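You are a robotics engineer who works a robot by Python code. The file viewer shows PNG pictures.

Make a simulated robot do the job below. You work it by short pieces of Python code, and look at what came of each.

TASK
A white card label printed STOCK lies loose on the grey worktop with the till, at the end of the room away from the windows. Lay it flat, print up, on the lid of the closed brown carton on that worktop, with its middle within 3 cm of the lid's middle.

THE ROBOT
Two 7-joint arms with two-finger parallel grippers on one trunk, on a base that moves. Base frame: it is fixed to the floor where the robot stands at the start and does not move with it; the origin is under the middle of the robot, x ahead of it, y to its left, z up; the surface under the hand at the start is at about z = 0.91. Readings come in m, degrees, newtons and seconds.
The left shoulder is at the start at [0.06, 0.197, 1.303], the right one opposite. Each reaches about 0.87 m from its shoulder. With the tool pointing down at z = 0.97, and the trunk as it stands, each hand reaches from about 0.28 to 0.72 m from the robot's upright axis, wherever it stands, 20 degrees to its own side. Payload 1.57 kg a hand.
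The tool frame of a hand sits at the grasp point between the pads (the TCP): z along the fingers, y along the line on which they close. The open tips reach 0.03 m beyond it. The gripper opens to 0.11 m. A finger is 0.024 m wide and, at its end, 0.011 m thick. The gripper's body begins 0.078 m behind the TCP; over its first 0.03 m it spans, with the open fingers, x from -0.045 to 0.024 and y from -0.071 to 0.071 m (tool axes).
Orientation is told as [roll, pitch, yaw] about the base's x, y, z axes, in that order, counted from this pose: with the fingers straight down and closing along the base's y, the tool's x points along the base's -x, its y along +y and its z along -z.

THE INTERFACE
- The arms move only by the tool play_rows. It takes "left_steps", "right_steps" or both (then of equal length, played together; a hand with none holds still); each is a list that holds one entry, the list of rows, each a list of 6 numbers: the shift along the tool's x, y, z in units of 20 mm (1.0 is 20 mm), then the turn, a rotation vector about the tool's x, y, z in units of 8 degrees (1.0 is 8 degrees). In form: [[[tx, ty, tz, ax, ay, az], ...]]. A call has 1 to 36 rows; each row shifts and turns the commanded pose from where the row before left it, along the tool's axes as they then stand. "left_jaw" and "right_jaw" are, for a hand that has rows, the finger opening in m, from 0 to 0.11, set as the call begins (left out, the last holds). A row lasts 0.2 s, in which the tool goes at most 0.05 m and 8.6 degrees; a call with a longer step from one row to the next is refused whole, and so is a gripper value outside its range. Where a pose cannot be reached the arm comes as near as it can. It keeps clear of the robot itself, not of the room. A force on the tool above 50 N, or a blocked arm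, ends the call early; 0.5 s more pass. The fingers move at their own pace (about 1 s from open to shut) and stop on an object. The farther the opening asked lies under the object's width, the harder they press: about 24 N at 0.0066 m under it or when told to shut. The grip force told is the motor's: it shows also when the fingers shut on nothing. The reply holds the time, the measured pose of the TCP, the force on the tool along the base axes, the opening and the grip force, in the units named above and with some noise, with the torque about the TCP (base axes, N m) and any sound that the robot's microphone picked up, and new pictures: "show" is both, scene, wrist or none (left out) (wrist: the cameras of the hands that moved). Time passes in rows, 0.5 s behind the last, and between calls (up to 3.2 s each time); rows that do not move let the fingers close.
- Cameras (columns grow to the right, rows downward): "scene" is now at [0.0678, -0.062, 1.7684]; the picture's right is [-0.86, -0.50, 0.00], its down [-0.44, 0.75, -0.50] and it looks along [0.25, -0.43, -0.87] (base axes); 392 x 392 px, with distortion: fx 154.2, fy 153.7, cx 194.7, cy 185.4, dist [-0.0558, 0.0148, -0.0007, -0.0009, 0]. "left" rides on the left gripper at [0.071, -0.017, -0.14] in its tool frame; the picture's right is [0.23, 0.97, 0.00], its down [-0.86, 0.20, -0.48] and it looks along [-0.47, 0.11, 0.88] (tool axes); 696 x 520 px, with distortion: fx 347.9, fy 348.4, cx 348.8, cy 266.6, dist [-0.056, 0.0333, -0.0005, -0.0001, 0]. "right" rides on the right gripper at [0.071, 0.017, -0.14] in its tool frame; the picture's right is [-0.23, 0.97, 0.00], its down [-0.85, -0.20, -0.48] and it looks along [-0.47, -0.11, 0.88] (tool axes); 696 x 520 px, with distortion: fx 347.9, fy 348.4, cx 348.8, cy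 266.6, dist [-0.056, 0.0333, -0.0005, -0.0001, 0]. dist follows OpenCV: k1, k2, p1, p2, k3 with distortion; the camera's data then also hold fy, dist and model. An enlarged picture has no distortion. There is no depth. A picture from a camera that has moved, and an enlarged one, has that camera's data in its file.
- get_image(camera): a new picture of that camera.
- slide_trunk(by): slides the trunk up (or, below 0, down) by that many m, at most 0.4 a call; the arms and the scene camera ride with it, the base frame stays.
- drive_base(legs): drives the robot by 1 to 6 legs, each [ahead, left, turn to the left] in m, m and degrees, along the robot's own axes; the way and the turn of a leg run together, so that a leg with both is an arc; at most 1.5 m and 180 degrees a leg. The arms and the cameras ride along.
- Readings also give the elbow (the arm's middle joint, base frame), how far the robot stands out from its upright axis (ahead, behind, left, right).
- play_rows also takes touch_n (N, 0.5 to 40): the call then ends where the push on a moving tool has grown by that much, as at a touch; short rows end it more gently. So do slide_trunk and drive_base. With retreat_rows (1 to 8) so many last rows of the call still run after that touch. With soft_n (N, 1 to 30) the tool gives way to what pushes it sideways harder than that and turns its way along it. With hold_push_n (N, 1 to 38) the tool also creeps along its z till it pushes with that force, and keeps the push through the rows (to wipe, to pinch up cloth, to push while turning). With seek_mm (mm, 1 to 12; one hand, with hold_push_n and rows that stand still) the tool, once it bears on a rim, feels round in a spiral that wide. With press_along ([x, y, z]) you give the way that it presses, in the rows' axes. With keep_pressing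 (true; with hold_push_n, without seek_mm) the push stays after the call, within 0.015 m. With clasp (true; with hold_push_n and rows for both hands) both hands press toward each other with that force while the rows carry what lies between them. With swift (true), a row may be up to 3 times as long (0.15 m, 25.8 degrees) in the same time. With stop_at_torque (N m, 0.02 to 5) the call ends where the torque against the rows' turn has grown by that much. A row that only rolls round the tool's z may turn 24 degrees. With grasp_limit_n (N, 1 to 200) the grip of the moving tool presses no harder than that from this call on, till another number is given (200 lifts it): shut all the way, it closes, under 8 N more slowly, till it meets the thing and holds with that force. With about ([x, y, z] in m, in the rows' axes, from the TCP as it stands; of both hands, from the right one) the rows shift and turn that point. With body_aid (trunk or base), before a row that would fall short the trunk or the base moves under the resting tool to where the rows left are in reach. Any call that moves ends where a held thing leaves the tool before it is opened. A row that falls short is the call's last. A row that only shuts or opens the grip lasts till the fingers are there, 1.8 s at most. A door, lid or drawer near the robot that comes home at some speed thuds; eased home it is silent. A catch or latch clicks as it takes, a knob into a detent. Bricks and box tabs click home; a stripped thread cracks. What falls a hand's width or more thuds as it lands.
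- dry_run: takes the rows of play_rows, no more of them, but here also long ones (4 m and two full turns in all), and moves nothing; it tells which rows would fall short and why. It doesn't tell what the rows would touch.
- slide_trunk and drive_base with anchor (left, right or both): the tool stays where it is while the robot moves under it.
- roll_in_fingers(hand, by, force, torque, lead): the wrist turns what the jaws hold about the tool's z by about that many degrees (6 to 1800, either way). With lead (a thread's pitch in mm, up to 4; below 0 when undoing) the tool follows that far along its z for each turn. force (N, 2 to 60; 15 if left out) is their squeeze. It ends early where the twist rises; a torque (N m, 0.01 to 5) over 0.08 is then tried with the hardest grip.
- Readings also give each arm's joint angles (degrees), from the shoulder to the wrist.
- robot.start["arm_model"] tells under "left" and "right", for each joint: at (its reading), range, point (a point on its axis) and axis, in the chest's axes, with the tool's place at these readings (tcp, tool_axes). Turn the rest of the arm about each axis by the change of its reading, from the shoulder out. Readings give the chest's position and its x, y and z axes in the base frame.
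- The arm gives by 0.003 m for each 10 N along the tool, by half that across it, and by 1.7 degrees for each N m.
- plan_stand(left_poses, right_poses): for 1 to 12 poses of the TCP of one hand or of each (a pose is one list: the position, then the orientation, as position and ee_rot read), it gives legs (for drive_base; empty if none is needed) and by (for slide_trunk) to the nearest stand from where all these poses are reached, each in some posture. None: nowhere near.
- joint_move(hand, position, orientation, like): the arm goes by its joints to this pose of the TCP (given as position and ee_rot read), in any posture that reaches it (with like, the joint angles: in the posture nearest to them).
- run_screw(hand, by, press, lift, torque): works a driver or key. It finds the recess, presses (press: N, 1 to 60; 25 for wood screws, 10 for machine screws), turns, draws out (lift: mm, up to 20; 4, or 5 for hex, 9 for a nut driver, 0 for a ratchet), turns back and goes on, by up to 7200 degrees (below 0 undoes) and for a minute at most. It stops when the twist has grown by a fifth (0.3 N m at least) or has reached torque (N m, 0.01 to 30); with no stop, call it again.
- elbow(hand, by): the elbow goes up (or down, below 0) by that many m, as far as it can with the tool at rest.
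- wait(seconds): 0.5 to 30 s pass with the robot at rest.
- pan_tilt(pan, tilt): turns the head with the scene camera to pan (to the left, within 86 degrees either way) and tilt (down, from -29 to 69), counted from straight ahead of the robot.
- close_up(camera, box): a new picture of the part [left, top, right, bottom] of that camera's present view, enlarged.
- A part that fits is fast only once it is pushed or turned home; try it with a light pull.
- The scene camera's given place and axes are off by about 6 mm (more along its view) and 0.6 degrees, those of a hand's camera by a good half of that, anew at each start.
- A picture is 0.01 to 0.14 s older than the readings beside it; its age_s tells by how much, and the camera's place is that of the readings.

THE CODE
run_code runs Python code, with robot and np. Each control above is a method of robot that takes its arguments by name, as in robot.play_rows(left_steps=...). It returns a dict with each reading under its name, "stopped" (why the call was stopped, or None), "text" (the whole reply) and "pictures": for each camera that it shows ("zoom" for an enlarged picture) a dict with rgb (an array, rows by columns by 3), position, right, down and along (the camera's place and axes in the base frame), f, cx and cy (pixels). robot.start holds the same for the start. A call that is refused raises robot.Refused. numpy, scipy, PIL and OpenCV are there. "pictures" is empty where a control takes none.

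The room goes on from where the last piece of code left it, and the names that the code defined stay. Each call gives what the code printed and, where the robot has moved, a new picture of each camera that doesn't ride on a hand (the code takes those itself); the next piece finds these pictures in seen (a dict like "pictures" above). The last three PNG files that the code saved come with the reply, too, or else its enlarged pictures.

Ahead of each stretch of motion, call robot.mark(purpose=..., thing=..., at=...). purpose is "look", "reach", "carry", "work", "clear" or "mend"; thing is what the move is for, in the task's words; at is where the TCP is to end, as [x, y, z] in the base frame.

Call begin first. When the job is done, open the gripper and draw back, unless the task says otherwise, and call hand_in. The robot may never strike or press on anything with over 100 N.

Request:
begin()

```text
The code runs in /workdir/runs/start0.
t: 0.0
left_position: [0.4506, -0.0037, 1.374]
left_ee_rot: [0.1, 0.0, 0.1]
left_wrist_force: [0.4, 0.1, -0.9]
left_wrist_torque: [-0.01, 0.0, 0.02]
left_grip_width: 0.1101
left_gripper_force: 0.0
left_joint angles: [-25.5, 17.3, 2.2, 73.8, -0.7, 88.8, 27.6]
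left_elbow: [0.1712, 0.1444, 1.5906]
right_position: [0.3315, -0.3721, 1.3596]
right_ee_rot: [0.1, 0.1, 0.0]
right_wrist_force: [-0.3, -0.3, 0.5]
right_wrist_torque: [0.01, -0.02, 0.0]
right_grip_width: 0.1099
right_gripper_force: 0.1
right_joint angles: [3.5, -5.4, -27.1, 103.4, -2.5, 81.4, -30.1]
right_elbow: [0.0612, -0.2119, 1.6147]
trunk travel left (down, up): [-0.798, 0.192]
robot x, y, heading: [-0.0005, -0.0009, 0.3]
stands out: [0.5, 0.325, 0.306, 0.444]
chest position: [0.0025, -0.0019, 1.3018]
chest axes: [[1.0, 0.0, -0.0015], [0.0, 1.0, 0.0011], [0.0015, -0.0011, 1.0]]
head pan, tilt: [-59.7, 60.0]
at 0 s; pictures: scene
```

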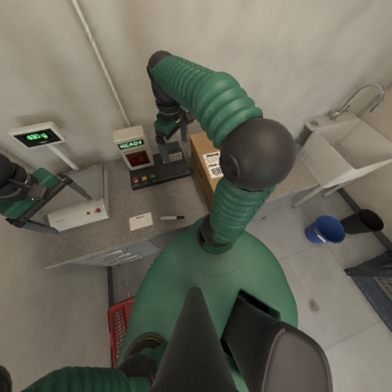

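```python
from PIL import Image
import cv2, json
print({k:v for k,v in robot.start.items() if k not in('pictures','text')})
def save(p,n,s=1):
    im=Image.fromarray(p['rgb'])
    if s!=1: im=im.resize((int(im.width*s),int(im.height*s)),Image.LANCZOS)
    im.save(n)
p=robot.start['pictures']['scene']
print({k:v for k,v in p.items() if k!='rgb'})
z=robot.close_up(camera='scene',box=[90,110,250,270]); print(z['text'])
save(z['pictures']['zoom'],'a.png')
print({k:v for k,v in z['pictures']['zoom'].items() if k!='rgb'})
l=robot.get_image(camera='left'); r=robot.get_image(camera='right')
save(l['pictures']['left'],'l.png');save(r['pictures']['right'],'r.png')
print({k:v for k,v in r['pictures']['right'].items() if k!='rgb'})
```

```text
{'stopped': None, 't': 0.0, 'left_position': [0.4506, -0.0037, 1.374], 'left_ee_rot': [0.1, 0.0, 0.1], 'left_wrist_force': [0.4, 0.1, -0.9], 'left_wrist_torque': [-0.01, 0.0, 0.02], 'left_grip_width': 0.1101, 'left_gripper_force': 0.0, 'left_joint angles': [-25.5, 17.3, 2.2, 73.8, -0.7, 88.8, 27.6], 'left_elbow': [0.1712, 0.1444, 1.5906], 'right_position': [0.3315, -0.3721, 1.3596], 'right_ee_rot': [0.1, 0.1, 0.0], 'right_wrist_force': [-0.3, -0.3, 0.5], 'right_wrist_torque': [0.01, -0.02, 0.0], 'right_grip_width': 0.1099, 'right_gripper_force': 0.1, 'right_joint angles': [3.5, -5.4, -27.1, 103.4, -2.5, 81.4, -30.1], 'right_elbow': [0.0612, -0.2119, 1.6147], 'trunk travel left (down, up)': [-0.798, 0.192], 'robot x, y, heading': [-0.0005, -0.0009, 0.3], 'stands out': [0.5, 0.325, 0.306, 0.444], 'chest position': [0.0025, -0.0019, 1.3018], 'chest axes': [[1.0, 0.0, -0.0015], [0.0, 1.0, 0.0011], [0.0015, -0.0011, 1.0]], 'head pan, tilt': [-59.7, 60.0], 'arm_model': {'left': {'at': [-25.46, 17.33, 2.23, 73.83, -0.67, 88.81, 27.6], 'range': [[-129.0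, 129.0], [-18.0, 155.0], [-147.0, 147.0], [2.0, 147.0], [-164.0, 164.0], [-115.0, 115.0], [-172.0, 172.0]], 'point': [[0.0582, 0.1986, -0.0992], [0.058, 0.1987, 0.0008], [0.083, 0.1869, 0.0898], [0.1711, 0.1435, 0.287], [0.2596, 0.0977, 0.3207], [0.446, 0.0002, 0.3169], [0.4462, 0.0001, 0.2469]], 'axis': [[-0.0015, 0.0011, 1.0], [0.4298, 0.9029, -0.0004], [-0.2675, 0.1269, -0.9552], [0.463, 0.8863, -0.0119], [-0.8861, 0.4632, 0.0181], [0.4633, 0.8862, -0.0003], [-0.0023, 0.0015, 1.0]], 'slides': [False, False, False, False, False, False, False], 'tcp': [0.4466, -0.0001, 0.0739], 'tool_axes': [[-1.0, 0.0, -0.0023], [0.0, 1.0, -0.0015], [0.0023, -0.0015, -1.0]]}, 'right': {'at': [3.46, -5.38, -27.12, 103.43, -2.47, 81.35, -30.1], 'range': [[-129.0, 129.0], [-18.0, 155.0], [-147.0, 147.0], [2.0, 147.0], [-164.0, 164.0], [-115.0, 115.0], [-172.0, 172.0]], 'point': [[0.0582, -0.1958, -0.0987], [0.058, -0.1957, 0.0013], [0.0492, -0.1951, 0.094], [0.0589, -0.2116, 0.3135], [0.1474, -0.2647, 0.3339], [0.3274, -0.369, 0.3027], [0.3275, -0.3691, 0.2327]], 'axis': [[0.0015, -0.0011, -1.0], [0.0604, 0.9982, -0.0011], [-0.0952, 0.0068, 0.9954], [0.5066, 0.8611, 0.0425], [0.8556, -0.496, -0.1481], [0.5016, 0.8651, 0.0], [0.0019, -0.0012, -1.0]], 'slides': [False, False, False, False, False, False, False], 'tcp': [0.3278, -0.3693, 0.0597], 'tool_axes': [[-1.0, 0.0001, -0.0019], [0.0001, 1.0, -0.0012], [0.0019, -0.0012, -1.0]]}}}
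{'position': array([ 0.0678, -0.062 ,  1.7684]), 'right': array([-8.634e-01, -5.044e-01,  7.000e-04]), 'down': array([-0.4378,  0.7486, -0.4979]), 'along': array([ 0.2506, -0.4302, -0.8672]), 'f': 154.2, 'cx': 194.7, 'cy': 185.4, 'fy': 153.7, 'dist': array([-0.0558,  0.0148, -0.0007, -0.0009,  0.    ]), 'model': 'radial', 'age_s': 0.029}
2.36 times; it has an f, cx and cy of its own
{'position': array([ 0.0678, -0.062 ,  1.7684]), 'right': array([-8.634e-01, -5.044e-01,  7.000e-04]), 'down': array([-0.4378,  0.7486, -0.4979]), 'along': array([ 0.2506, -0.4302, -0.8672]), 'f': 363.8, 'cx': 256.9, 'cy': 184.0, 'age_s': 0.029}
{'position': array([ 0.2609, -0.3552,  1.4998]), 'right': array([2.284e-01, 9.735e-01, 6.000e-04]), 'down': array([ 0.8554, -0.2009,  0.4773]), 'along': array([ 0.4647, -0.1086, -0.8787]), 'f': 347.9, 'cx': 348.8, 'cy': 266.6, 'fy': 348.4, 'dist': array([-0.056 ,  0.0333, -0.0005, -0.0001,  0.    ]), 'model': 'radial', 'age_s': 0.042}
at 0 s; pictures: a.png, l.png, r.png
```

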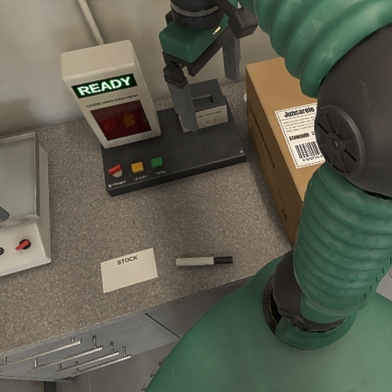

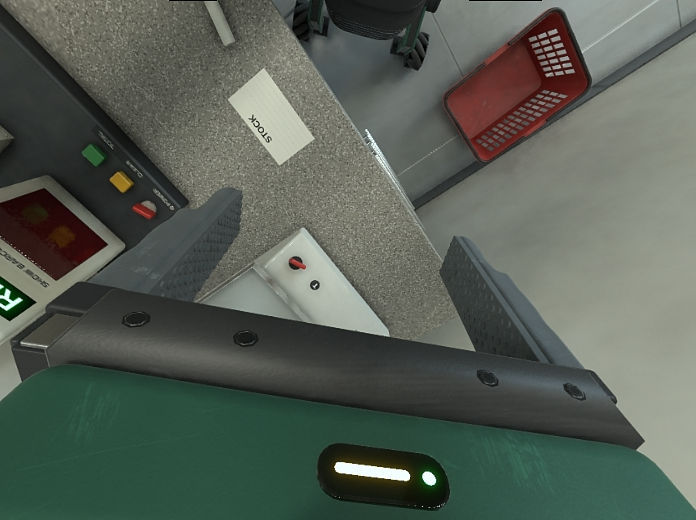

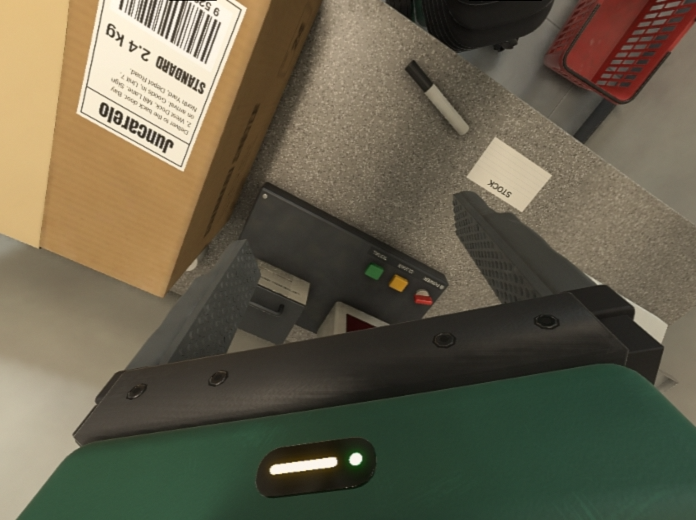

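```python
P0={'scene':p,'left':l['pictures']['left'],'right':r['pictures']['right']}
zl=robot.close_up(camera='left',box=[210,50,340,180])['pictures']['zoom']
zr=robot.close_up(camera='right',box=[450,115,570,235])['pictures']['zoom']
zs=robot.close_up(camera='scene',box=[110,190,176,256])['pictures']['zoom']
for n,q in (('zl',zl),('zr',zr),('zs',zs)):
    save(q,n+'.png'); print(n,q['rgb'].shape,{k:v for k,v in q.items() if k!='rgb'})
```

```text
zl (517, 696, 3) {'position': array([ 0.3801, -0.0198,  1.5166]), 'right': array([-2.278e-01,  9.737e-01,  1.000e-04]), 'down': array([0.8551, 0.2   , 0.4782]), 'along': array([ 0.4656,  0.109 , -0.8782]), 'f': 1342.8, 'cx': 638.3, 'cy': 851.8, 'age_s': 0.036}
zr (517, 696, 3) {'position': array([ 0.2609, -0.3552,  1.4998]), 'right': array([2.284e-01, 9.735e-01, 6.000e-04]), 'down': array([ 0.8554, -0.2009,  0.4773]), 'along': array([ 0.4647, -0.1086, -0.8787]), 'f': 1464.0, 'cx': -341.8, 'cy': 650.4, 'age_s': 0.042}
zs (392, 392, 3) {'position': array([ 0.0678, -0.062 ,  1.7684]), 'right': array([-8.634e-01, -5.044e-01,  7.000e-04]), 'down': array([-0.4378,  0.7486, -0.4979]), 'along': array([ 0.2506, -0.4302, -0.8672]), 'f': 886.7, 'cx': 499.3, 'cy': -26.4, 'age_s': 0.029}
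at 0 s; pictures: zl.png, zr.png, zs.png
```

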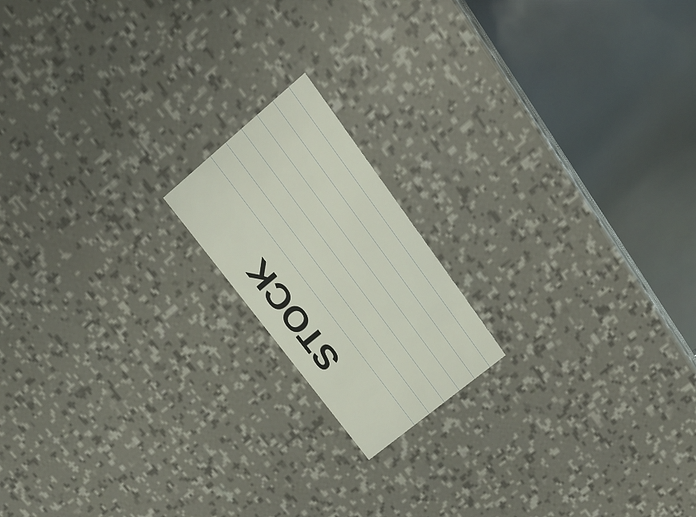

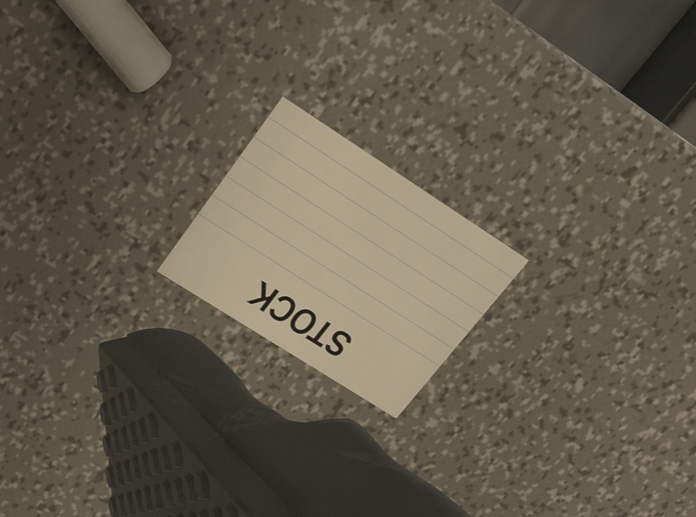

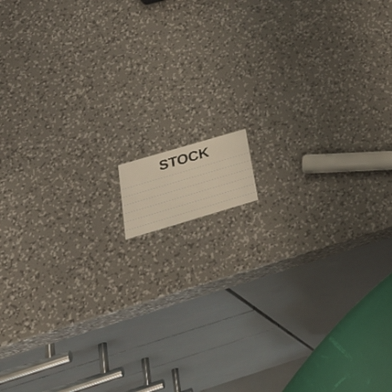

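```python
np.set_printoptions(precision=4,suppress=True)
def ray(p,u,v):
    if 'dist' in p:
        K=np.array([[p['f'],0,p['cx']],[0,p.get('fy',p['f']),p['cy']],[0,0,1.]])
        x,y=cv2.undistortPoints(np.array([[[u,v]]],float),K,np.array(p['dist']))[0,0]
    else:
        x=(u-p['cx'])/p['f'];y=(v-p['cy'])/p.get('fy',p['f'])
    d=np.array(p['right'])*x+np.array(p['down'])*y+np.array(p['along'])
    return np.array(p['position']),d/np.linalg.norm(d)
def onz(p,u,v,z):
    o,d=ray(p,u,v);return o+d*(z-o[2])/d[2]
def tri(*obs):
    A=np.zeros((3,3));b=np.zeros(3);rs=[ray(*o) for o in obs]
    for o,d in rs:
        M=np.eye(3)-np.outer(d,d);A+=M;b+=M@o
    X=np.linalg.solve(A,b)
    return X,[round(float(np.linalg.norm(np.cross(X-o,d))),4) for o,d in rs]
def proj(p,X):
    X=np.array(X,float)-p['position'];c=np.array([X@p['right'],X@p['down'],X@p['along']])
    K=np.array([[p['f'],0,p['cx']],[0,p.get('fy',p['f']),p['cy']],[0,0,1.]])
    return cv2.projectPoints(c[None],np.zeros(3),np.zeros(3),K,np.array(p.get('dist',np.zeros(5))))[0][0,0]
# corners TL,TR,BR,BL (as text reads)
cl=[(369,459),(163.5,199),(305,73),(505.5,354)]
cr=[(397,418),(157,271),(282,96),(528.5,261)]
cs=[(118,165),(246,129),(258,200),(126,239)]
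C=[]
for a,b,c in zip(cl,cr,cs):
    X,e=tri((zl,*a),(zr,*b),(zs,*c));C.append(X);print(X,e,tri((zl,*a),(zr,*b)))
C=np.array(C);print([np.linalg.norm(C[i]-C[(i+1)%4]) for i in range(4)],C.mean(0))
for q,cc in((zl,cl),(zr,cr),(zs,cs)):
    print(np.array([onz(q,*a,0.91) for a in cc]))
print('edge',onz(zl,459,0,.91),onz(zl,696,365,.91),onz(zr,492,0,.91),onz(zr,696,148,.91))
print('marker',onz(P0['right'],411,64,.918),onz(P0['right'],465,132,.918))
save(P0['scene'],'s.png',3)
zc=robot.close_up(camera='scene',box=[170,110,290,230])['pictures']['zoom'];save(zc,'zc.png',2)
```

```text
[ 0.5305 -0.105   0.9195] [0.0027, 0.0018, 0.0037] (array([ 0.5316, -0.104 ,  0.9211]), [0.0013, 0.0013])
[ 0.4467 -0.1982  0.9181] [0.0037, 0.0026, 0.0045] (array([ 0.448 , -0.1971,  0.9218]), [0.0021, 0.0021])
[ 0.3909 -0.1478  0.9184] [0.0029, 0.0023, 0.0037] (array([ 0.3922, -0.1472,  0.9222]), [0.0015, 0.0015])
[ 0.4749 -0.0549  0.9194] [0.0021, 0.0021, 0.0038] (array([ 0.476 , -0.0542,  0.9216]), [0.0006, 0.0006])
[np.float64(0.12531692927919783), np.float64(0.07525160978232615), np.float64(0.12517047577556054), np.float64(0.07485069390051512)] [ 0.4607 -0.1265  0.9188]
[[ 0.5357 -0.1061  0.91  ]
 [ 0.4513 -0.2014  0.91  ]
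 [ 0.3939 -0.1503  0.91  ]
 [ 0.4784 -0.0551  0.91  ]]
[[ 0.5355 -0.0989  0.91  ]
 [ 0.4497 -0.1933  0.91  ]
 [ 0.3935 -0.1423  0.91  ]
 [ 0.4797 -0.048   0.91  ]]
[[ 0.5321 -0.1075  0.91  ]
 [ 0.4459 -0.2013  0.91  ]
 [ 0.3904 -0.1499  0.91  ]
 [ 0.4757 -0.0568  0.91  ]]
edge [ 0.3563 -0.0957  0.91  ] [0.4642 0.0254 0.91  ] [ 0.3771 -0.0658  0.91  ] [0.4494 0.0129 0.91  ]
marker [ 0.2613 -0.2615  0.918 ] [ 0.3742 -0.1918  0.918 ]
at 0 s; pictures: s.png, zc.png
```

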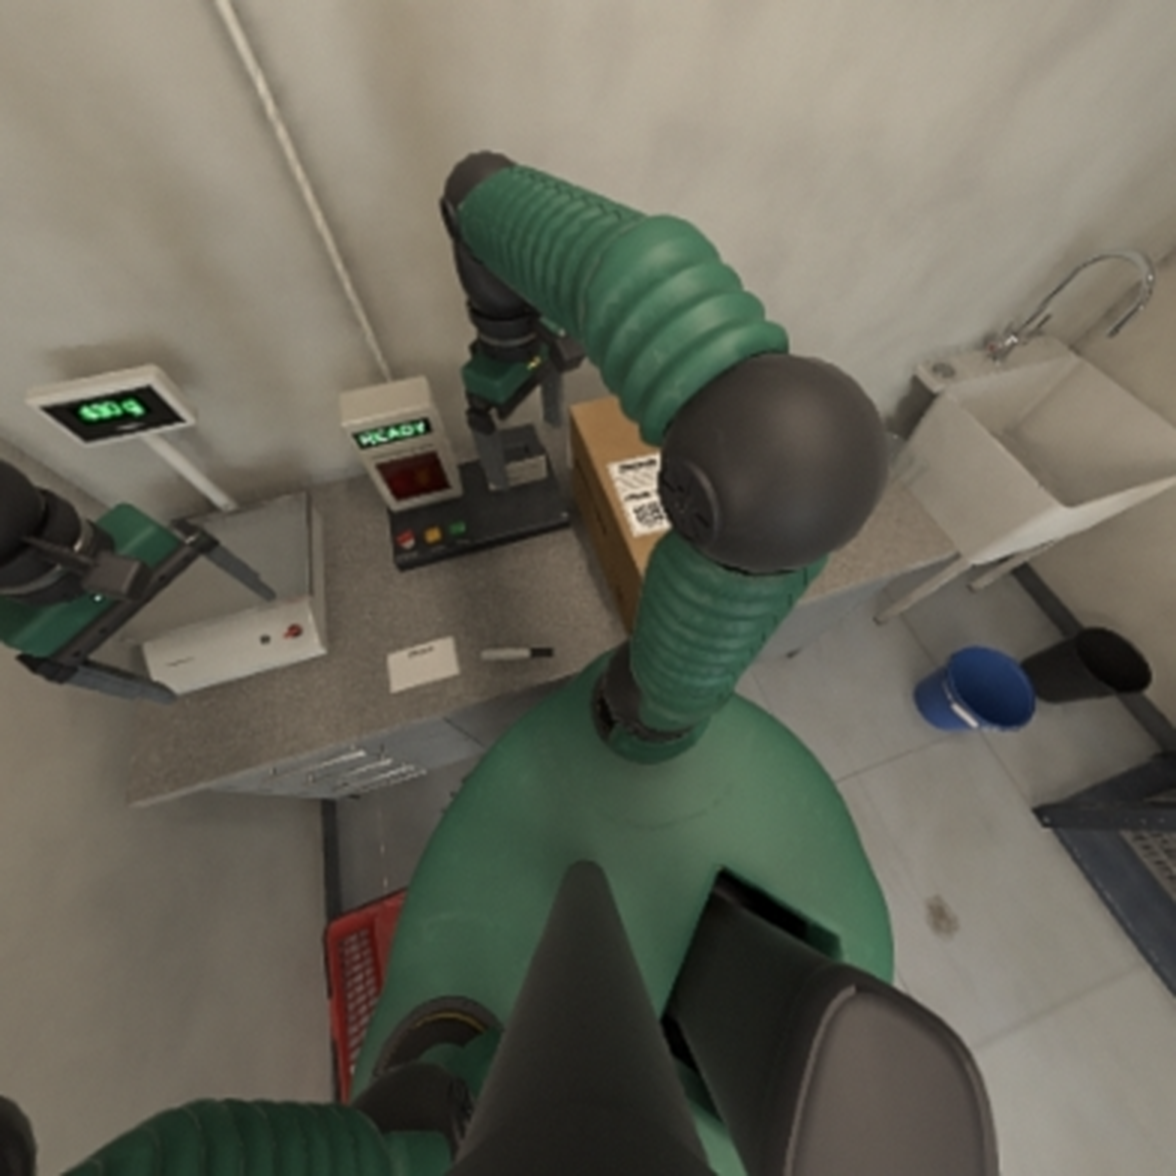

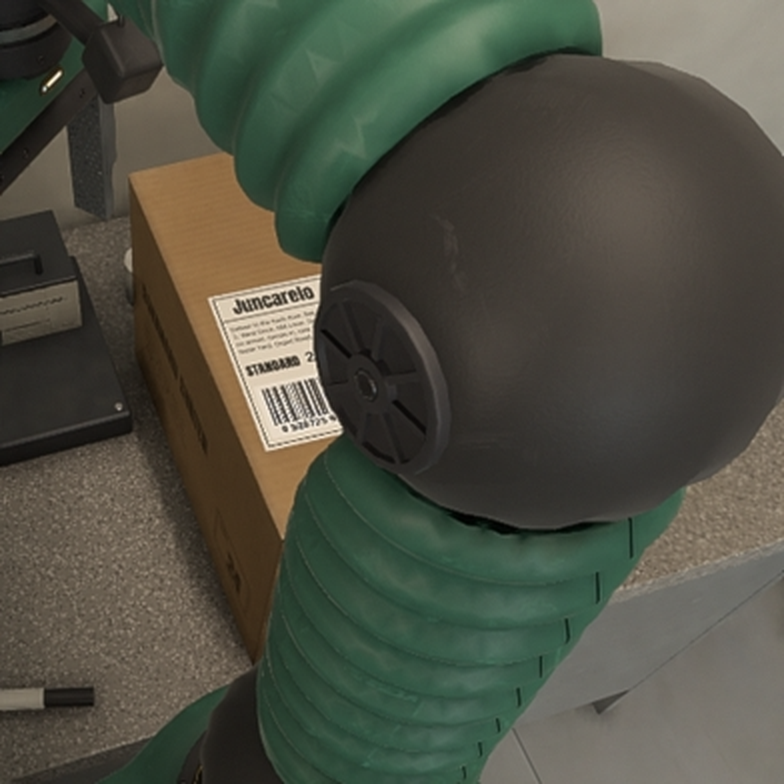

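```python
zr2=robot.close_up(camera='right',box=[0,0,340,310])['pictures']['zoom'];save(zr2,'zr2.png',1.5)
zs2=robot.close_up(camera='scene',box=[60,200,200,320])['pictures']['zoom'];save(zs2,'zs2.png',2)
zl2=robot.close_up(camera='left',box=[260,0,460,230])['pictures']['zoom'];save(zl2,'zl2.png',1.5)
```

```text
at 0 s; pictures: zr2.png, zs2.png, zl2.png
```

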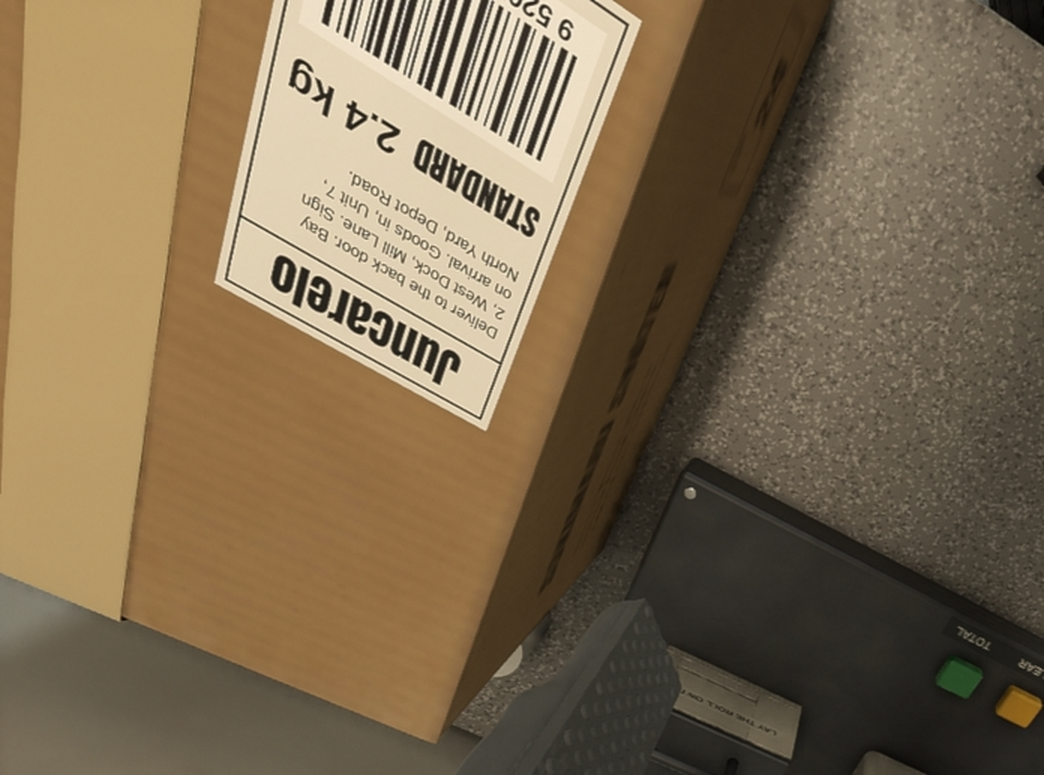

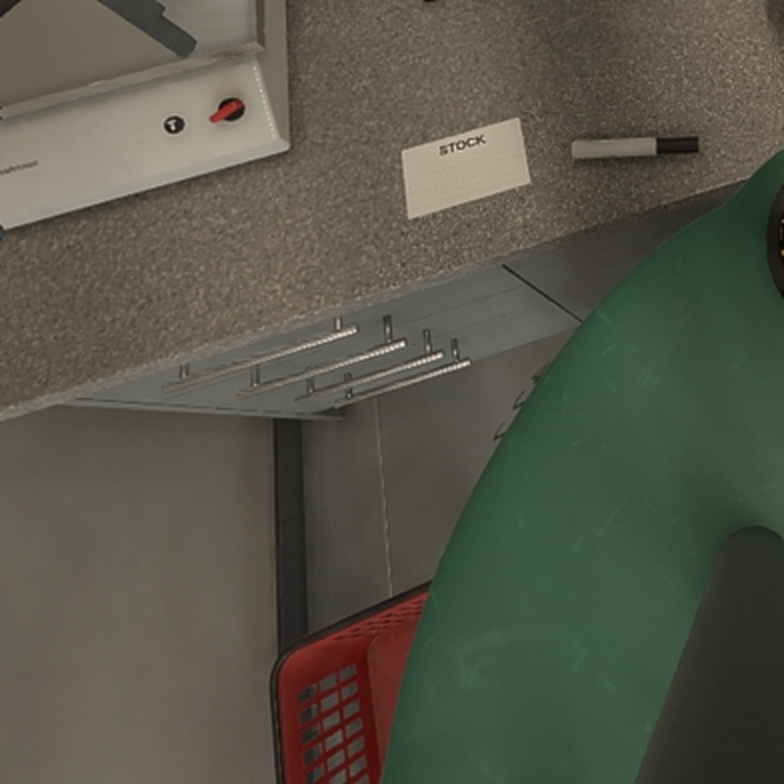

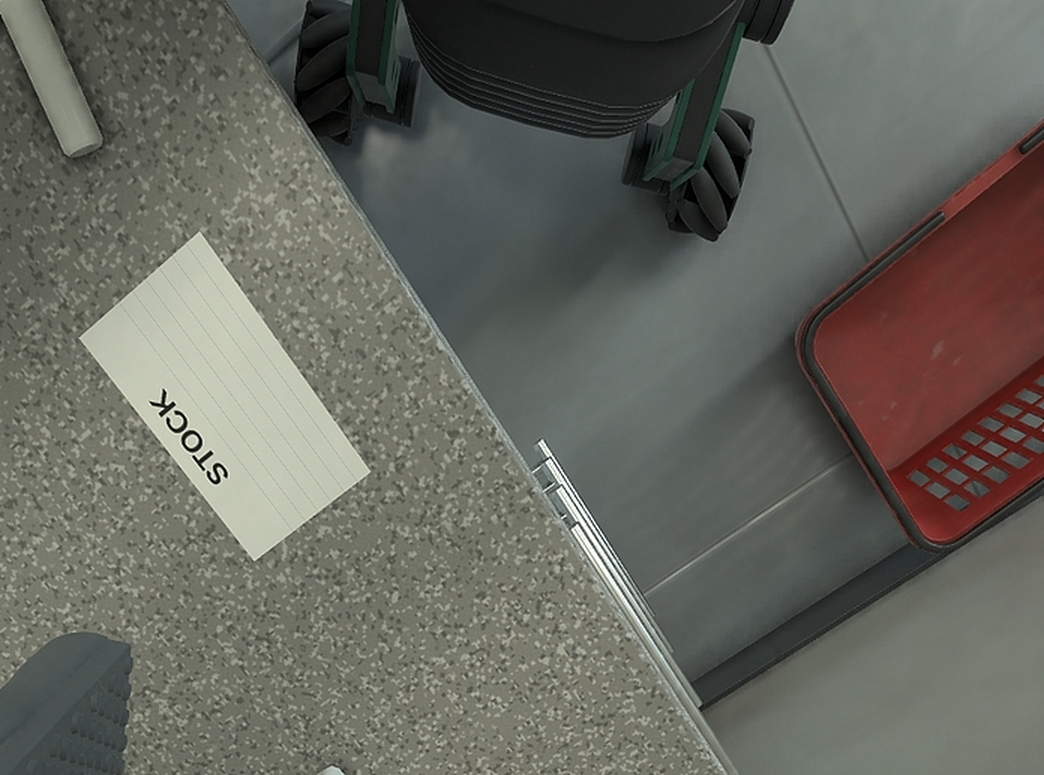

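```python
ang=np.radians(48.0)
T=np.array([np.cos(ang),np.sin(ang),0]);N=np.array([np.sin(ang),-np.cos(ang),0]);Z=np.array([0,0,1.])
def nt(X): return np.array([X@N,X@T,X[2]])
def W(n,t,z): return n*N+t*T+z*Z
for name,a,b in (('corner',(437,743),(129,174)),('labTL',(487,431),(208,297)),('labBL',(642,19),(266,451))):
    X,e=tri((zr2,a[0]/1.5,a[1]/1.5),(zc,b[0]/2,b[1]/2));print(name,X,nt(X),e)
h=X[2]
for a in ((122,620),(0,573),(201,0),(24,0),(437,743),(703,0)):
    print(a,nt(onz(zr2,a[0]/1.5,a[1]/1.5,h)))
print('bottom',nt(onz(zr2,604/1.5,548/1.5,.91)),nt(onz(zr2,832/1.5,0,.91)),nt(onz(zc,135/2,353/2,.91)),nt(onz(zc,253/2,668/2,.91)))
print('near top',nt(onz(zc,281/2,535/2,h)))
print('card',[nt(onz(zl,*a,.912)) for a in cl],[nt(onz(zr,*a,.912)) for a in cr])
print('edge',[nt(onz(zl2,a/1.5,b/1.5,.912)) for a,b in((222,0),(527,470),(748,775))],[nt(onz(P0['right'],a,b,.912)) for a,b in((386,0),(696,228))])
print('marker',nt(onz(P0['right'],411,64,.918)),nt(onz(P0['right'],465,132,.918)))
print('handle',nt(tri((zl2,541/1.5,442/1.5),(zs2,468/2,363/2))[0]),nt(tri((zl2,577/1.5,527/1.5),(zs2,356/2,329/2))[0]))
print('scale',nt(onz(zs2,288/2,152/2,.912)),nt(onz(zs2,0/2,232/2,.912)))
print('till',nt(onz(P0['scene'],400/3,570/3,.912)),nt(onz(P0['scene'],570/3,525/3,.912)))
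print('wall',nt(onz(zl2,690/1.5,680/1.5,0)),nt(onz(zl2,905/1.5,545/1.5,0)))
print('basket',[nt(onz(P0['left'],a,b,.22)) for a,b in((444,97),(484,163),(592,82),(560,7))])
print('wheels',nt(onz(zl2,705/1.5,238/1.5,0.08)),nt(onz(zl2,325/1.5,140/1.5,0.08)),onz(zl2,705/1.5,238/1.5,0.08),onz(zl2,325/1.5,140/1.5,0.08))
print('bucket',nt(onz(P0['scene'],930/3,700/3,0)),'shelf',nt(onz(P0['scene'],1040/3,820/3,0)))
```

```text
corner [ 0.4018 -0.5803  1.2131] [ 0.6869 -0.1623  1.2131] [0.0028, 0.0028]
labTL [ 0.2958 -0.522   1.1819] [ 0.5691 -0.19    1.1819] [0.0035, 0.0035]
labBL [ 0.1924 -0.422   1.1759] [ 0.4254 -0.1848  1.1759] [0.0031, 0.0031]
(122, 620) [ 0.7228 -0.3004  1.1759]
(0, 573) [ 0.7237 -0.3462  1.1759]
(201, 0) [ 0.4856 -0.3005  1.1759]
(24, 0) [ 0.5115 -0.3476  1.1759]
(437, 743) [ 0.7209 -0.1687  1.1759]
(703, 0) [ 0.4122 -0.167   1.1759]
bottom [ 0.7288 -0.1705  0.91  ] [ 0.362  -0.1683  0.91  ] [ 0.7394 -0.1798  0.91  ] [ 0.3582 -0.1768  0.91  ]
near top [ 0.359  -0.1737  1.1759]
card [array([0.4685, 0.2795, 0.912 ]), array([0.4696, 0.1526, 0.912 ]), array([0.393 , 0.1521, 0.912 ]), array([0.3921, 0.2791, 0.912 ])] [array([0.464 , 0.2835, 0.912 ]), array([0.4634, 0.1565, 0.912 ]), array([0.3878, 0.1567, 0.912 ]), array([0.3888, 0.284 , 0.912 ])]
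edge [array([0.3288, 0.0938, 0.912 ]), array([0.3276, 0.3232, 0.912 ]), array([0.3159, 0.5313, 0.912 ])] [array([ 0.3205, -0.0915,  0.912 ]), array([0.3304, 0.5899, 0.912 ])]
marker [ 0.3692 -0.0194  0.918 ] [0.4064 0.1079 0.918 ]
handle [0.331  0.386  0.3667] [0.3285 0.3837 0.7903]
scale [0.5016 0.391  0.912 ] [0.504  0.6733 0.912 ]
till [0.646  0.2302 0.912 ] [ 0.6459 -0.1454  0.912 ]
wall [0.3441 0.8024 0.    ] [0.0259 0.8044 0.    ]
basket [array([0.0602, 0.4669, 0.22  ]), array([0.0414, 0.7476, 0.22  ]), array([-0.3726,  0.7078,  0.22  ]), array([-0.3501,  0.4465,  0.22  ])]
wheels [0.0796 0.3501 0.08  ] [0.3631 0.0441 0.08  ] [0.2935 0.2069 0.08  ] [ 0.2993 -0.2102  0.08  ]
bucket [ 0.0427 -1.3855  0.    ] shelf [-0.4268 -1.4922  0.    ]
at 0 s; pictures: none, as the robot has not moved
```

```python
from scipy.spatial.transform import Rotation as Ro, Slerp
R0=np.diag([-1.,1,-1])
def e2R(e): return Ro.from_euler('xyz',e,degrees=True).as_matrix()@R0
def R2e(R): return Ro.from_matrix(R@R0.T).as_euler('xyz',degrees=True)
def Rz(a): return Ro.from_euler('z',a,degrees=True).as_matrix()
def ori(pitch,yaw=0,up=1):
    # fingers point along N (turned left by yaw), pitched down; closing line in the upright plane
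    a=np.radians(pitch);z=N*np.cos(a)-Z*np.sin(a);x=T*up
    return Rz(yaw)@np.column_stack([x,np.cross(z,x),z])
def pose(p,R): return [float(v) for v in list(p)+list(R2e(R))]
def tip2tcp(tip,R,d=0.03): return tip-R[:,2]*d
for up in (1,-1):
  for hand in('right','left'):
    ps=[pose(tip2tcp(W(.44,.218,.912),ori(60,0,up)),ori(60,0,up)),pose(W(.24,.218,.912),ori(0,0,up)),pose(W(.29,.218,.912),ori(0,0,up)),pose(W(.50,-.324,1.22),ori(35,0,up))]
    q=robot.plan_stand(**{hand+'_poses':ps});print(hand,up,q['text'])
def row(p0,Ra,p1,Rb):
    return [float(v) for v in list(Ra.T@(p1-p0)/0.02)+list(Ro.from_matrix(Ra.T@Rb).as_rotvec(degrees=True)/8)]
def longrows(p,R,wps):
    out=[]
    for p1,R1 in wps: out.append(row(p,R,p1,R1));p,R=p1,R1
    return out
pr=np.array(robot.start['right_position']);Rr=e2R(robot.start['right_ee_rot'])
def test(sn,st,turn,up,yaw=0,yawp=0,sp=60):
    o=W(sn,st,0);Q=Rz(-turn)
    d=Rz(yaw)@N
    Rs=ori(sp,yaw,up);Rp=ori(0,yaw,up);Rl=ori(35,yawp,up)
    g=W(.318,.21,.912)
    w=[(tip2tcp(W(.44,.218,.96),Rs),Rs),(tip2tcp(W(.44,.218,.912),Rs),Rs),(tip2tcp(W(.35,.218,.912),Rs),Rs),(g-d*.07+Z*.02,Rp),(g-d*.03,Rp),(g-d*.03+Z*.1,Rp),(W(.36,-.05,1.28),ori(20,0,up)),(tip2tcp(W(.53,-.324,1.21),Rl),Rl)]
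    w=[(Q@(p-o),Q@R) for p,R in w]
    return robot.dry_run(right_steps=[longrows(pr,Rr,w)])
for up in(1,-1):
    q=test(-.22,0,0,up);print(up,q)
```

```text
right 1 legs: [[-0.075, 0.075, 0.0], [0.0, 0.0, 15.0]]
by: 0.0
left 1 legs: [[-0.225, -0.225, 0.0], [0.0, 0.0, -15.0]]
by: -0.1
right -1 legs: [[-0.075, 0.075, 0.0], [0.0, 0.0, 15.0]]
by: -0.1
left -1 legs: [[-0.15, -0.225, 0.0], [0.0, 0.0, -30.0]]
by: 0.0
1 {'stopped': None, 'text': "right hand would fall short: row 3, 4, 5, 6, 7, 8 (row 3: the arm would meet the robot's body; short by 0.032 m and 0.0 degrees; another posture of the arm reaches the last pose; with body_aid the robot looks for a place from which the rows are in reach)", 'right hand would fall short': "row 3, 4, 5, 6, 7, 8 (row 3: the arm would meet the robot's body; short by 0.032 m and 0.0 degrees; another posture of the arm reaches the last pose; with body_aid the robot looks for a place from which the rows are in reach)", 'pictures': {}}
-1 {'stopped': None, 'text': 'right hand would fall short: row 7, 8 (row 7: joint 4 at its end (1 is at the shoulder); short by 0.18 m and 10.0 degrees; another posture of the arm reaches the last pose; with body_aid the robot looks for a place from which the rows are in reach)', 'right hand would fall short': 'row 7, 8 (row 7: joint 4 at its end (1 is at the shoulder); short by 0.18 m and 10.0 degrees; another posture of the arm reaches the last pose; with body_aid the robot looks for a place from which the rows are in reach)', 'pictures': {}}
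at 0 s; pictures: scene
```

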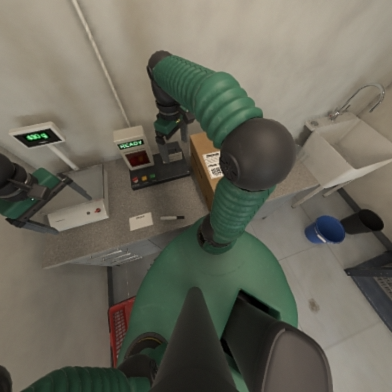

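```python
import time,itertools
t0=time.time()
def wps_for(up,yaw,yawp,sp):
    d=Rz(yaw)@N
    Rs=ori(sp,yaw,up);Rp=ori(0,yaw,up);Rl=ori(35,yawp,up)
    g=W(.318,.21,.912)
    return [(tip2tcp(W(.44,.218,.96),Rs),Rs),(tip2tcp(W(.44,.218,.912),Rs),Rs),(tip2tcp(W(.35,.218,.912),Rs),Rs),(g-d*.07+Z*.02,Rp),(g-d*.03,Rp),(g-d*.0+Z*.15,ori(10,yaw,up)),(W(.40,-.03,1.28),ori(25,(yaw+yawp)/2,up)),(tip2tcp(W(.53,-.324,1.21),Rl),Rl)]
def test(sn,st,turn,up,yaw=0,yawp=0,sp=60,dz=0):
    o=W(sn,st,dz);Q=Rz(-turn)
    w=[(Q@(p-o),Q@R) for p,R in wps_for(up,yaw,yawp,sp)]
    return robot.dry_run(right_steps=[longrows(pr,Rr,w)])['text']
for sn,st,turn,up,yaw in itertools.product((-.18,-.27),(0,.08),(0,-42),(1,-1),(0,25)):
    if turn==0 and st>0: continue
    print(sn,st,turn,up,yaw,test(sn,st,turn,up,yaw)[:150])
    if time.time()-t0>150:break
print(time.time()-t0)
```

```text
-0.18 0 0 1 0 right hand would fall short: row 3, 4, 5, 6, 7, 8 (row 3: the arm would meet the robot's body; short by 0.077 m and 0.0 degrees; another posture of th
-0.18 0 0 1 25 right hand would fall short: row 7, 8 (row 7: joint 4 at its end (1 is at the shoulder); short by 0.252 m and 15.0 degrees; another posture of the arm
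-0.18 0 0 -1 0 right hand would fall short: row 7, 8 (row 7: joint 4 at its end (1 is at the shoulder); short by 0.169 m and 7.0 degrees; another posture of the arm 
-0.18 0 0 -1 25 right hand would fall short: row 7, 8 (row 7: joint 4 at its end (1 is at the shoulder); short by 0.255 m and 15.0 degrees; another posture of the arm
-0.18 0 -42 1 0 right hand would fall short: row 1, 2, 3, 4, 5, 6, 8 (row 1: the arm would meet the other arm; short by 0.386 m and 48.0 degrees; another posture of t
-0.18 0 -42 1 25 right hand would fall short: row 1, 2, 3, 4, 5, 6, 7, 8 (row 1: the arm would meet the other arm; short by 0.365 m and 35.0 degrees; another posture o
-0.18 0 -42 -1 0 right hand would fall short: row 1, 2, 3, 4, 5, 6, 8 (row 1: the arm would meet the other arm; short by 0.43 m and 54.0 degrees; another posture of th
-0.18 0 -42 -1 25 right hand would fall short: row 1, 2, 3, 4, 5, 6, 7, 8 (row 1: the arm would meet the other arm; short by 0.404 m and 64.0 degrees; another posture o
-0.18 0.08 -42 1 0 right hand would fall short: row 1, 2, 3, 4, 5 (row 1: the arm would meet the other arm; short by 0.305 m and 41.0 degrees; another posture of the arm
-0.18 0.08 -42 1 25 right hand would fall short: row 1, 2, 3, 4 (row 1: the arm would meet the other arm; short by 0.271 m and 28.0 degrees; another posture of the arm re
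-0.18 0.08 -42 -1 0 right hand would fall short: row 1, 2, 3, 4, 5, 6 (row 1: the arm would meet the other arm; short by 0.359 m and 49.0 degrees; another posture of the 
-0.18 0.08 -42 -1 25 right hand would fall short: row 1, 2, 3, 4, 5, 6, 7, 8 (row 1: the arm would meet the other arm; short by 0.323 m and 55.0 degrees; another posture o
-0.27 0 0 1 0 right hand would fall short: row 4, 5, 6, 7 (row 4: the arm would meet the robot's body; short by 0.088 m and 60.0 degrees; another posture of the arm
-0.27 0 0 1 25 every row is in reach
-0.27 0 0 -1 0 every row is in reach
-0.27 0 0 -1 25 every row is in reach
-0.27 0 -42 1 0 right hand would fall short: row 1, 2, 3, 4, 5, 6, 7, 8 (row 1: the arm would meet the other arm; short by 0.414 m and 49.0 degrees; another posture o
-0.27 0 -42 1 25 right hand would fall short: row 1, 2, 3, 4, 5, 6, 7 (row 1: the arm would meet the other arm; short by 0.386 m and 35.0 degrees; another posture of t
-0.27 0 -42 -1 0 right hand would fall short: row 1, 2, 3, 4, 5, 6, 7, 8 (row 1: the arm would meet the other arm; short by 0.474 m and 57.0 degrees; another posture o
-0.27 0 -42 -1 25 right hand would fall short: row 1, 2, 3, 4, 5, 6, 7, 8 (row 1: the arm would meet the other arm; short by 0.447 m and 67.0 degrees; another posture o
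-0.27 0.08 -42 1 0 right hand would fall short: row 1, 2, 3, 4, 5, 6, 7 (row 1: the arm would meet the other arm; short by 0.327 m and 42.0 degrees; another posture of t
-0.27 0.08 -42 1 25 right hand would fall short: row 1, 4, 5, 6, 7 (row 1: the arm would meet the other arm; short by 0.24 m and 24.0 degrees; another posture of the arm 
-0.27 0.08 -42 -1 0 right hand would fall short: row 1, 2, 3, 4, 5, 6, 7, 8 (row 1: the arm would meet the other arm; short by 0.396 m and 51.0 degrees; another posture o
-0.27 0.08 -42 -1 25 right hand would fall short: row 1, 2, 3, 4, 5, 6, 7 (row 1: the arm would meet the other arm; short by 0.363 m and 59.0 degrees; another posture of t
76.21200895309448
at 0 s; pictures: scene
```

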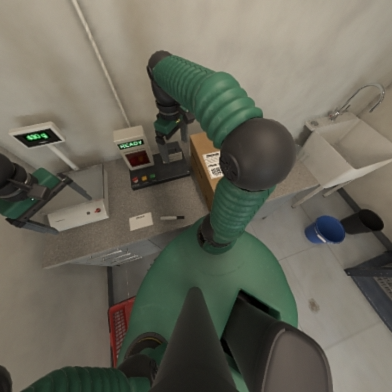

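```python
robot.mark(purpose='look',thing='floor behind the robot',at=[float(v) for v in pr])
q=robot.pan_tilt(pan=86,tilt=55);print(q['text'])
pb=q['pictures']['scene']
im=cv2.resize(pb['rgb'],None,fx=2.5,fy=2.5,interpolation=cv2.INTER_CUBIC)
o=W(-.28,-.01,0)
pts=np.array([proj(pb,o+np.array([a,b,0]))*2.5 for a,b in((.325,.25),(-.325,.25),(-.325,-.25),(.325,-.25))]).astype(np.int32)
cv2.polylines(im,[pts],True,(255,255,0),1)
Image.fromarray(im).save('b.png')
```

```text
t: 2.7
left_position: [0.4505, -0.0036, 1.3743]
left_ee_rot: [0.2, 0.1, 0.1]
left_wrist_force: [-0.2, -0.9, 0.0]
left_wrist_torque: [0.01, 0.02, 0.0]
left_grip_width: 0.1101
left_gripper_force: 0.1
left_joint angles: [-25.5, 17.4, 2.2, 73.7, -0.7, 89.0, 27.6]
left_elbow: [0.1748, 0.1406, 1.5902]
right_position: [0.3314, -0.372, 1.3593]
right_ee_rot: [0.1, 0.1, 0.0]
right_wrist_force: [0.4, 0.1, 0.1]
right_wrist_torque: [0.0, 0.01, -0.01]
right_grip_width: 0.1099
right_gripper_force: 0.0
right_joint angles: [3.5, -5.3, -27.1, 103.5, -2.4, 81.4, -30.2]
right_elbow: [0.0601, -0.2147, 1.6155]
trunk travel left (down, up): [-0.798, 0.192]
robot x, y, heading: [-0.0005, -0.0009, 0.3]
stands out: [0.5, 0.325, 0.306, 0.444]
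chest position: [0.0025, -0.0018, 1.3018]
chest axes: [[1.0, 0.0, -0.0015], [0.0, 1.0, 0.0011], [0.0015, -0.0011, 1.0]]
head pan, tilt: [86.0, 55.1]
at 3 s; pictures: scene, b.png
```

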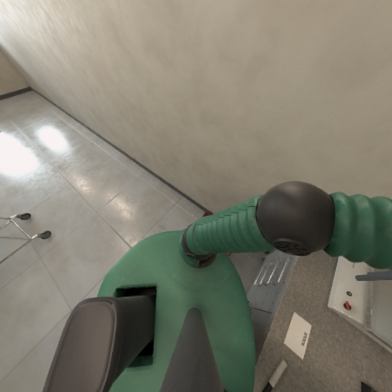

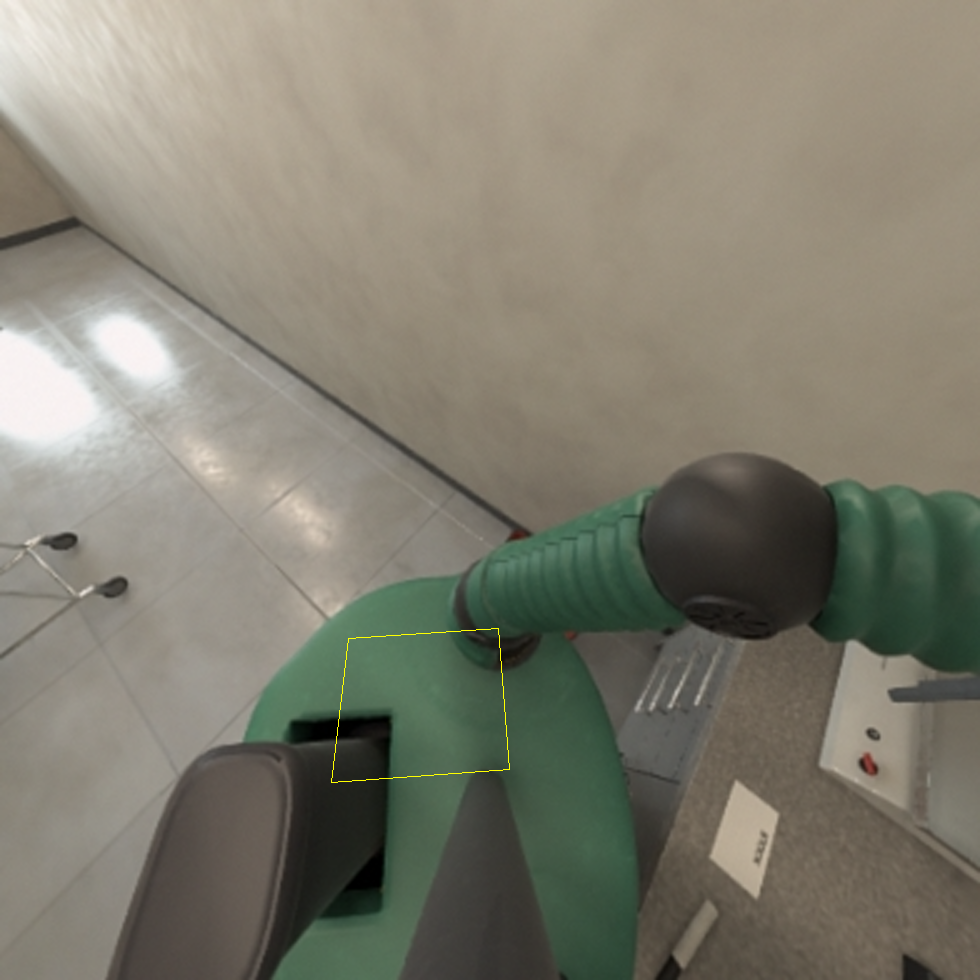

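```python
for zz in(0.15,0.22,0.28):
    print(zz,[nt(onz(P0['left'],a,b,zz)) for a,b in((452,88),(548,10))],[nt(onz(P0['right'],a,b,zz)) for a,b in((545,62),(578,0))])
print([nt(onz(zl2,a/1.5,b/1.5,.09)) for a,b in((722,235),(745,195),(755,150))])
print(test(-.28,-.03,0,-1,0,0,60))
print(test(-.28,-.03,0,-1,0,0,70))
print(test(-.25,-.03,0,-1,0,-10,70))
```

```text
0.15 [array([0.0103, 0.4694, 0.15  ]), array([-0.3507,  0.4431,  0.15  ])] [array([0.0582, 0.4689, 0.15  ]), array([-0.1164,  0.4388,  0.15  ])]
0.22 [array([0.025 , 0.4576, 0.22  ]), array([-0.3176,  0.4327,  0.22  ])] [array([0.0776, 0.4399, 0.22  ]), array([-0.088 ,  0.4114,  0.22  ])]
0.28 [array([0.0375, 0.4475, 0.28  ]), array([-0.2892,  0.4237,  0.28  ])] [array([0.0942, 0.4151, 0.28  ]), array([-0.0636,  0.388 ,  0.28  ])]
[array([0.0647, 0.3574, 0.09  ]), array([0.0265, 0.339 , 0.09  ]), array([-0.0014,  0.3095,  0.09  ])]
every row is in reach
every row is in reach
every row is in reach
at 3 s; pictures: scene
```

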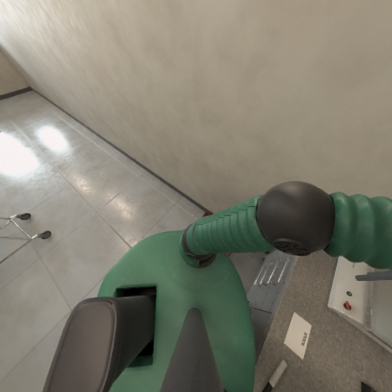

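```python
o=W(-.27,-.03,0)
robot.mark(purpose='look',thing='STOCK label and brown carton',at=[float(v) for v in pr])
q=robot.pan_tilt(pan=-45,tilt=48)
robot.mark(purpose='reach',thing='STOCK label',at=[float(v) for v in pr+o])
q=robot.drive_base(legs=[[float(o[0]),float(o[1]),0]]);print(q['text'])
S=q
p1=q['pictures']['scene']
l1=robot.get_image(camera='left')['pictures']['left'];r1=robot.get_image(camera='right')['pictures']['right']
save(p1,'s.png',2.5);save(l1,'l.png');save(r1,'r.png')
```

```text
t: 7.8
left_position: [0.2342, 0.1523, 1.3744]
left_ee_rot: [0.0, 0.2, -0.3]
left_wrist_force: [0.3, 0.3, 0.9]
left_wrist_torque: [-0.02, -0.01, 0.01]
left_grip_width: 0.1101
left_gripper_force: 0.1
left_joint angles: [-25.5, 17.3, 2.2, 73.8, -0.7, 88.9, 27.6]
left_elbow: [-0.042, 0.2983, 1.5885]
right_position: [0.1123, -0.2162, 1.3594]
right_ee_rot: [0.1, 0.1, -0.3]
right_wrist_force: [0.5, -0.5, 1.2]
right_wrist_torque: [-0.04, 0.01, -0.05]
right_grip_width: 0.1099
right_gripper_force: 0.1
right_joint angles: [3.5, -5.3, -27.1, 103.4, -2.4, 81.4, -30.1]
right_elbow: [-0.1573, -0.0563, 1.6147]
trunk travel left (down, up): [-0.798, 0.192]
robot x, y, heading: [-0.2164, 0.1609, -0.4]
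stands out: [0.5, 0.332, 0.293, 0.443]
chest position: [-0.2143, 0.1559, 1.3015]
chest axes: [[1.0, -0.0045, -0.0014], [0.0045, 1.0, 0.0006], [0.0014, -0.0006, 1.0]]
head pan, tilt: [-45.0, 47.9]
at 8 s; pictures: scene, s.png, l.png, r.png
```

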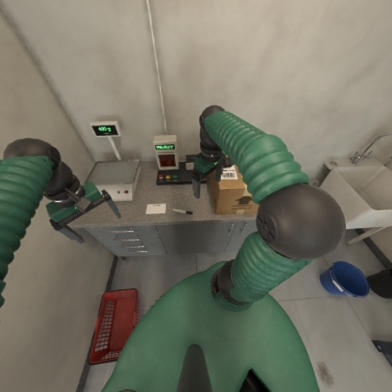

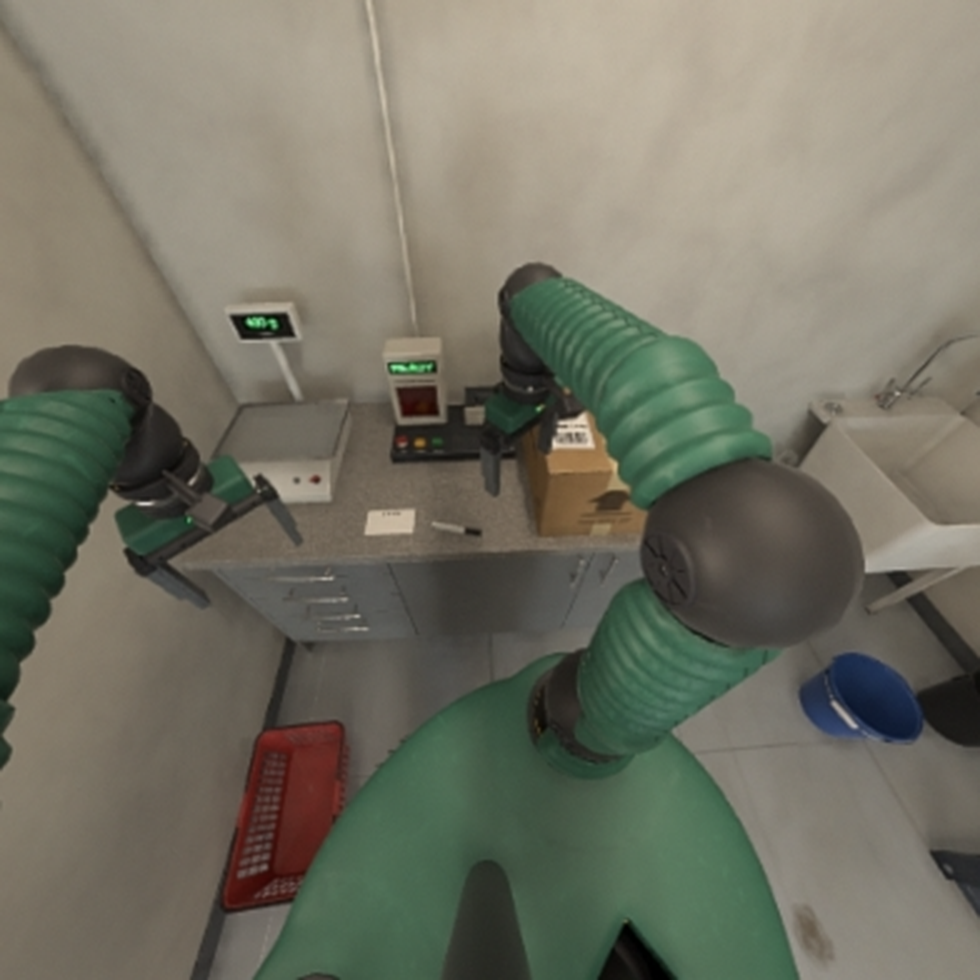

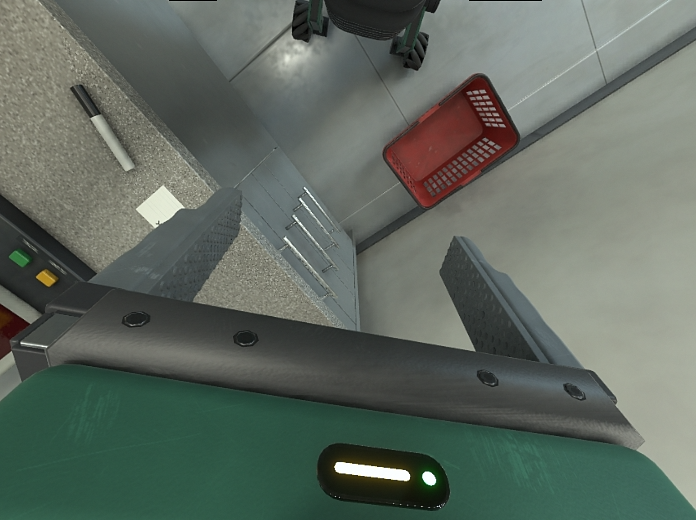

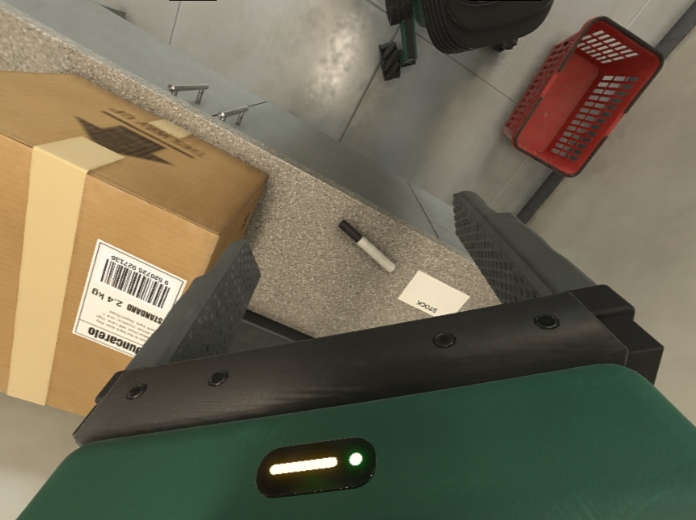

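```python
zr3=robot.close_up(camera='right',box=[380,220,500,340])['pictures']['zoom'];save(zr3,'zr3.png')
zr4=robot.close_up(camera='right',box=[0,60,300,430])['pictures']['zoom'];save(zr4,'zr4.png',1.5)
zs3=robot.close_up(camera='scene',box=[125,180,195,250])['pictures']['zoom'];save(zs3,'zs3.png',2)
```

```text
at 8 s; pictures: zr3.png, zr4.png, zs3.png
```

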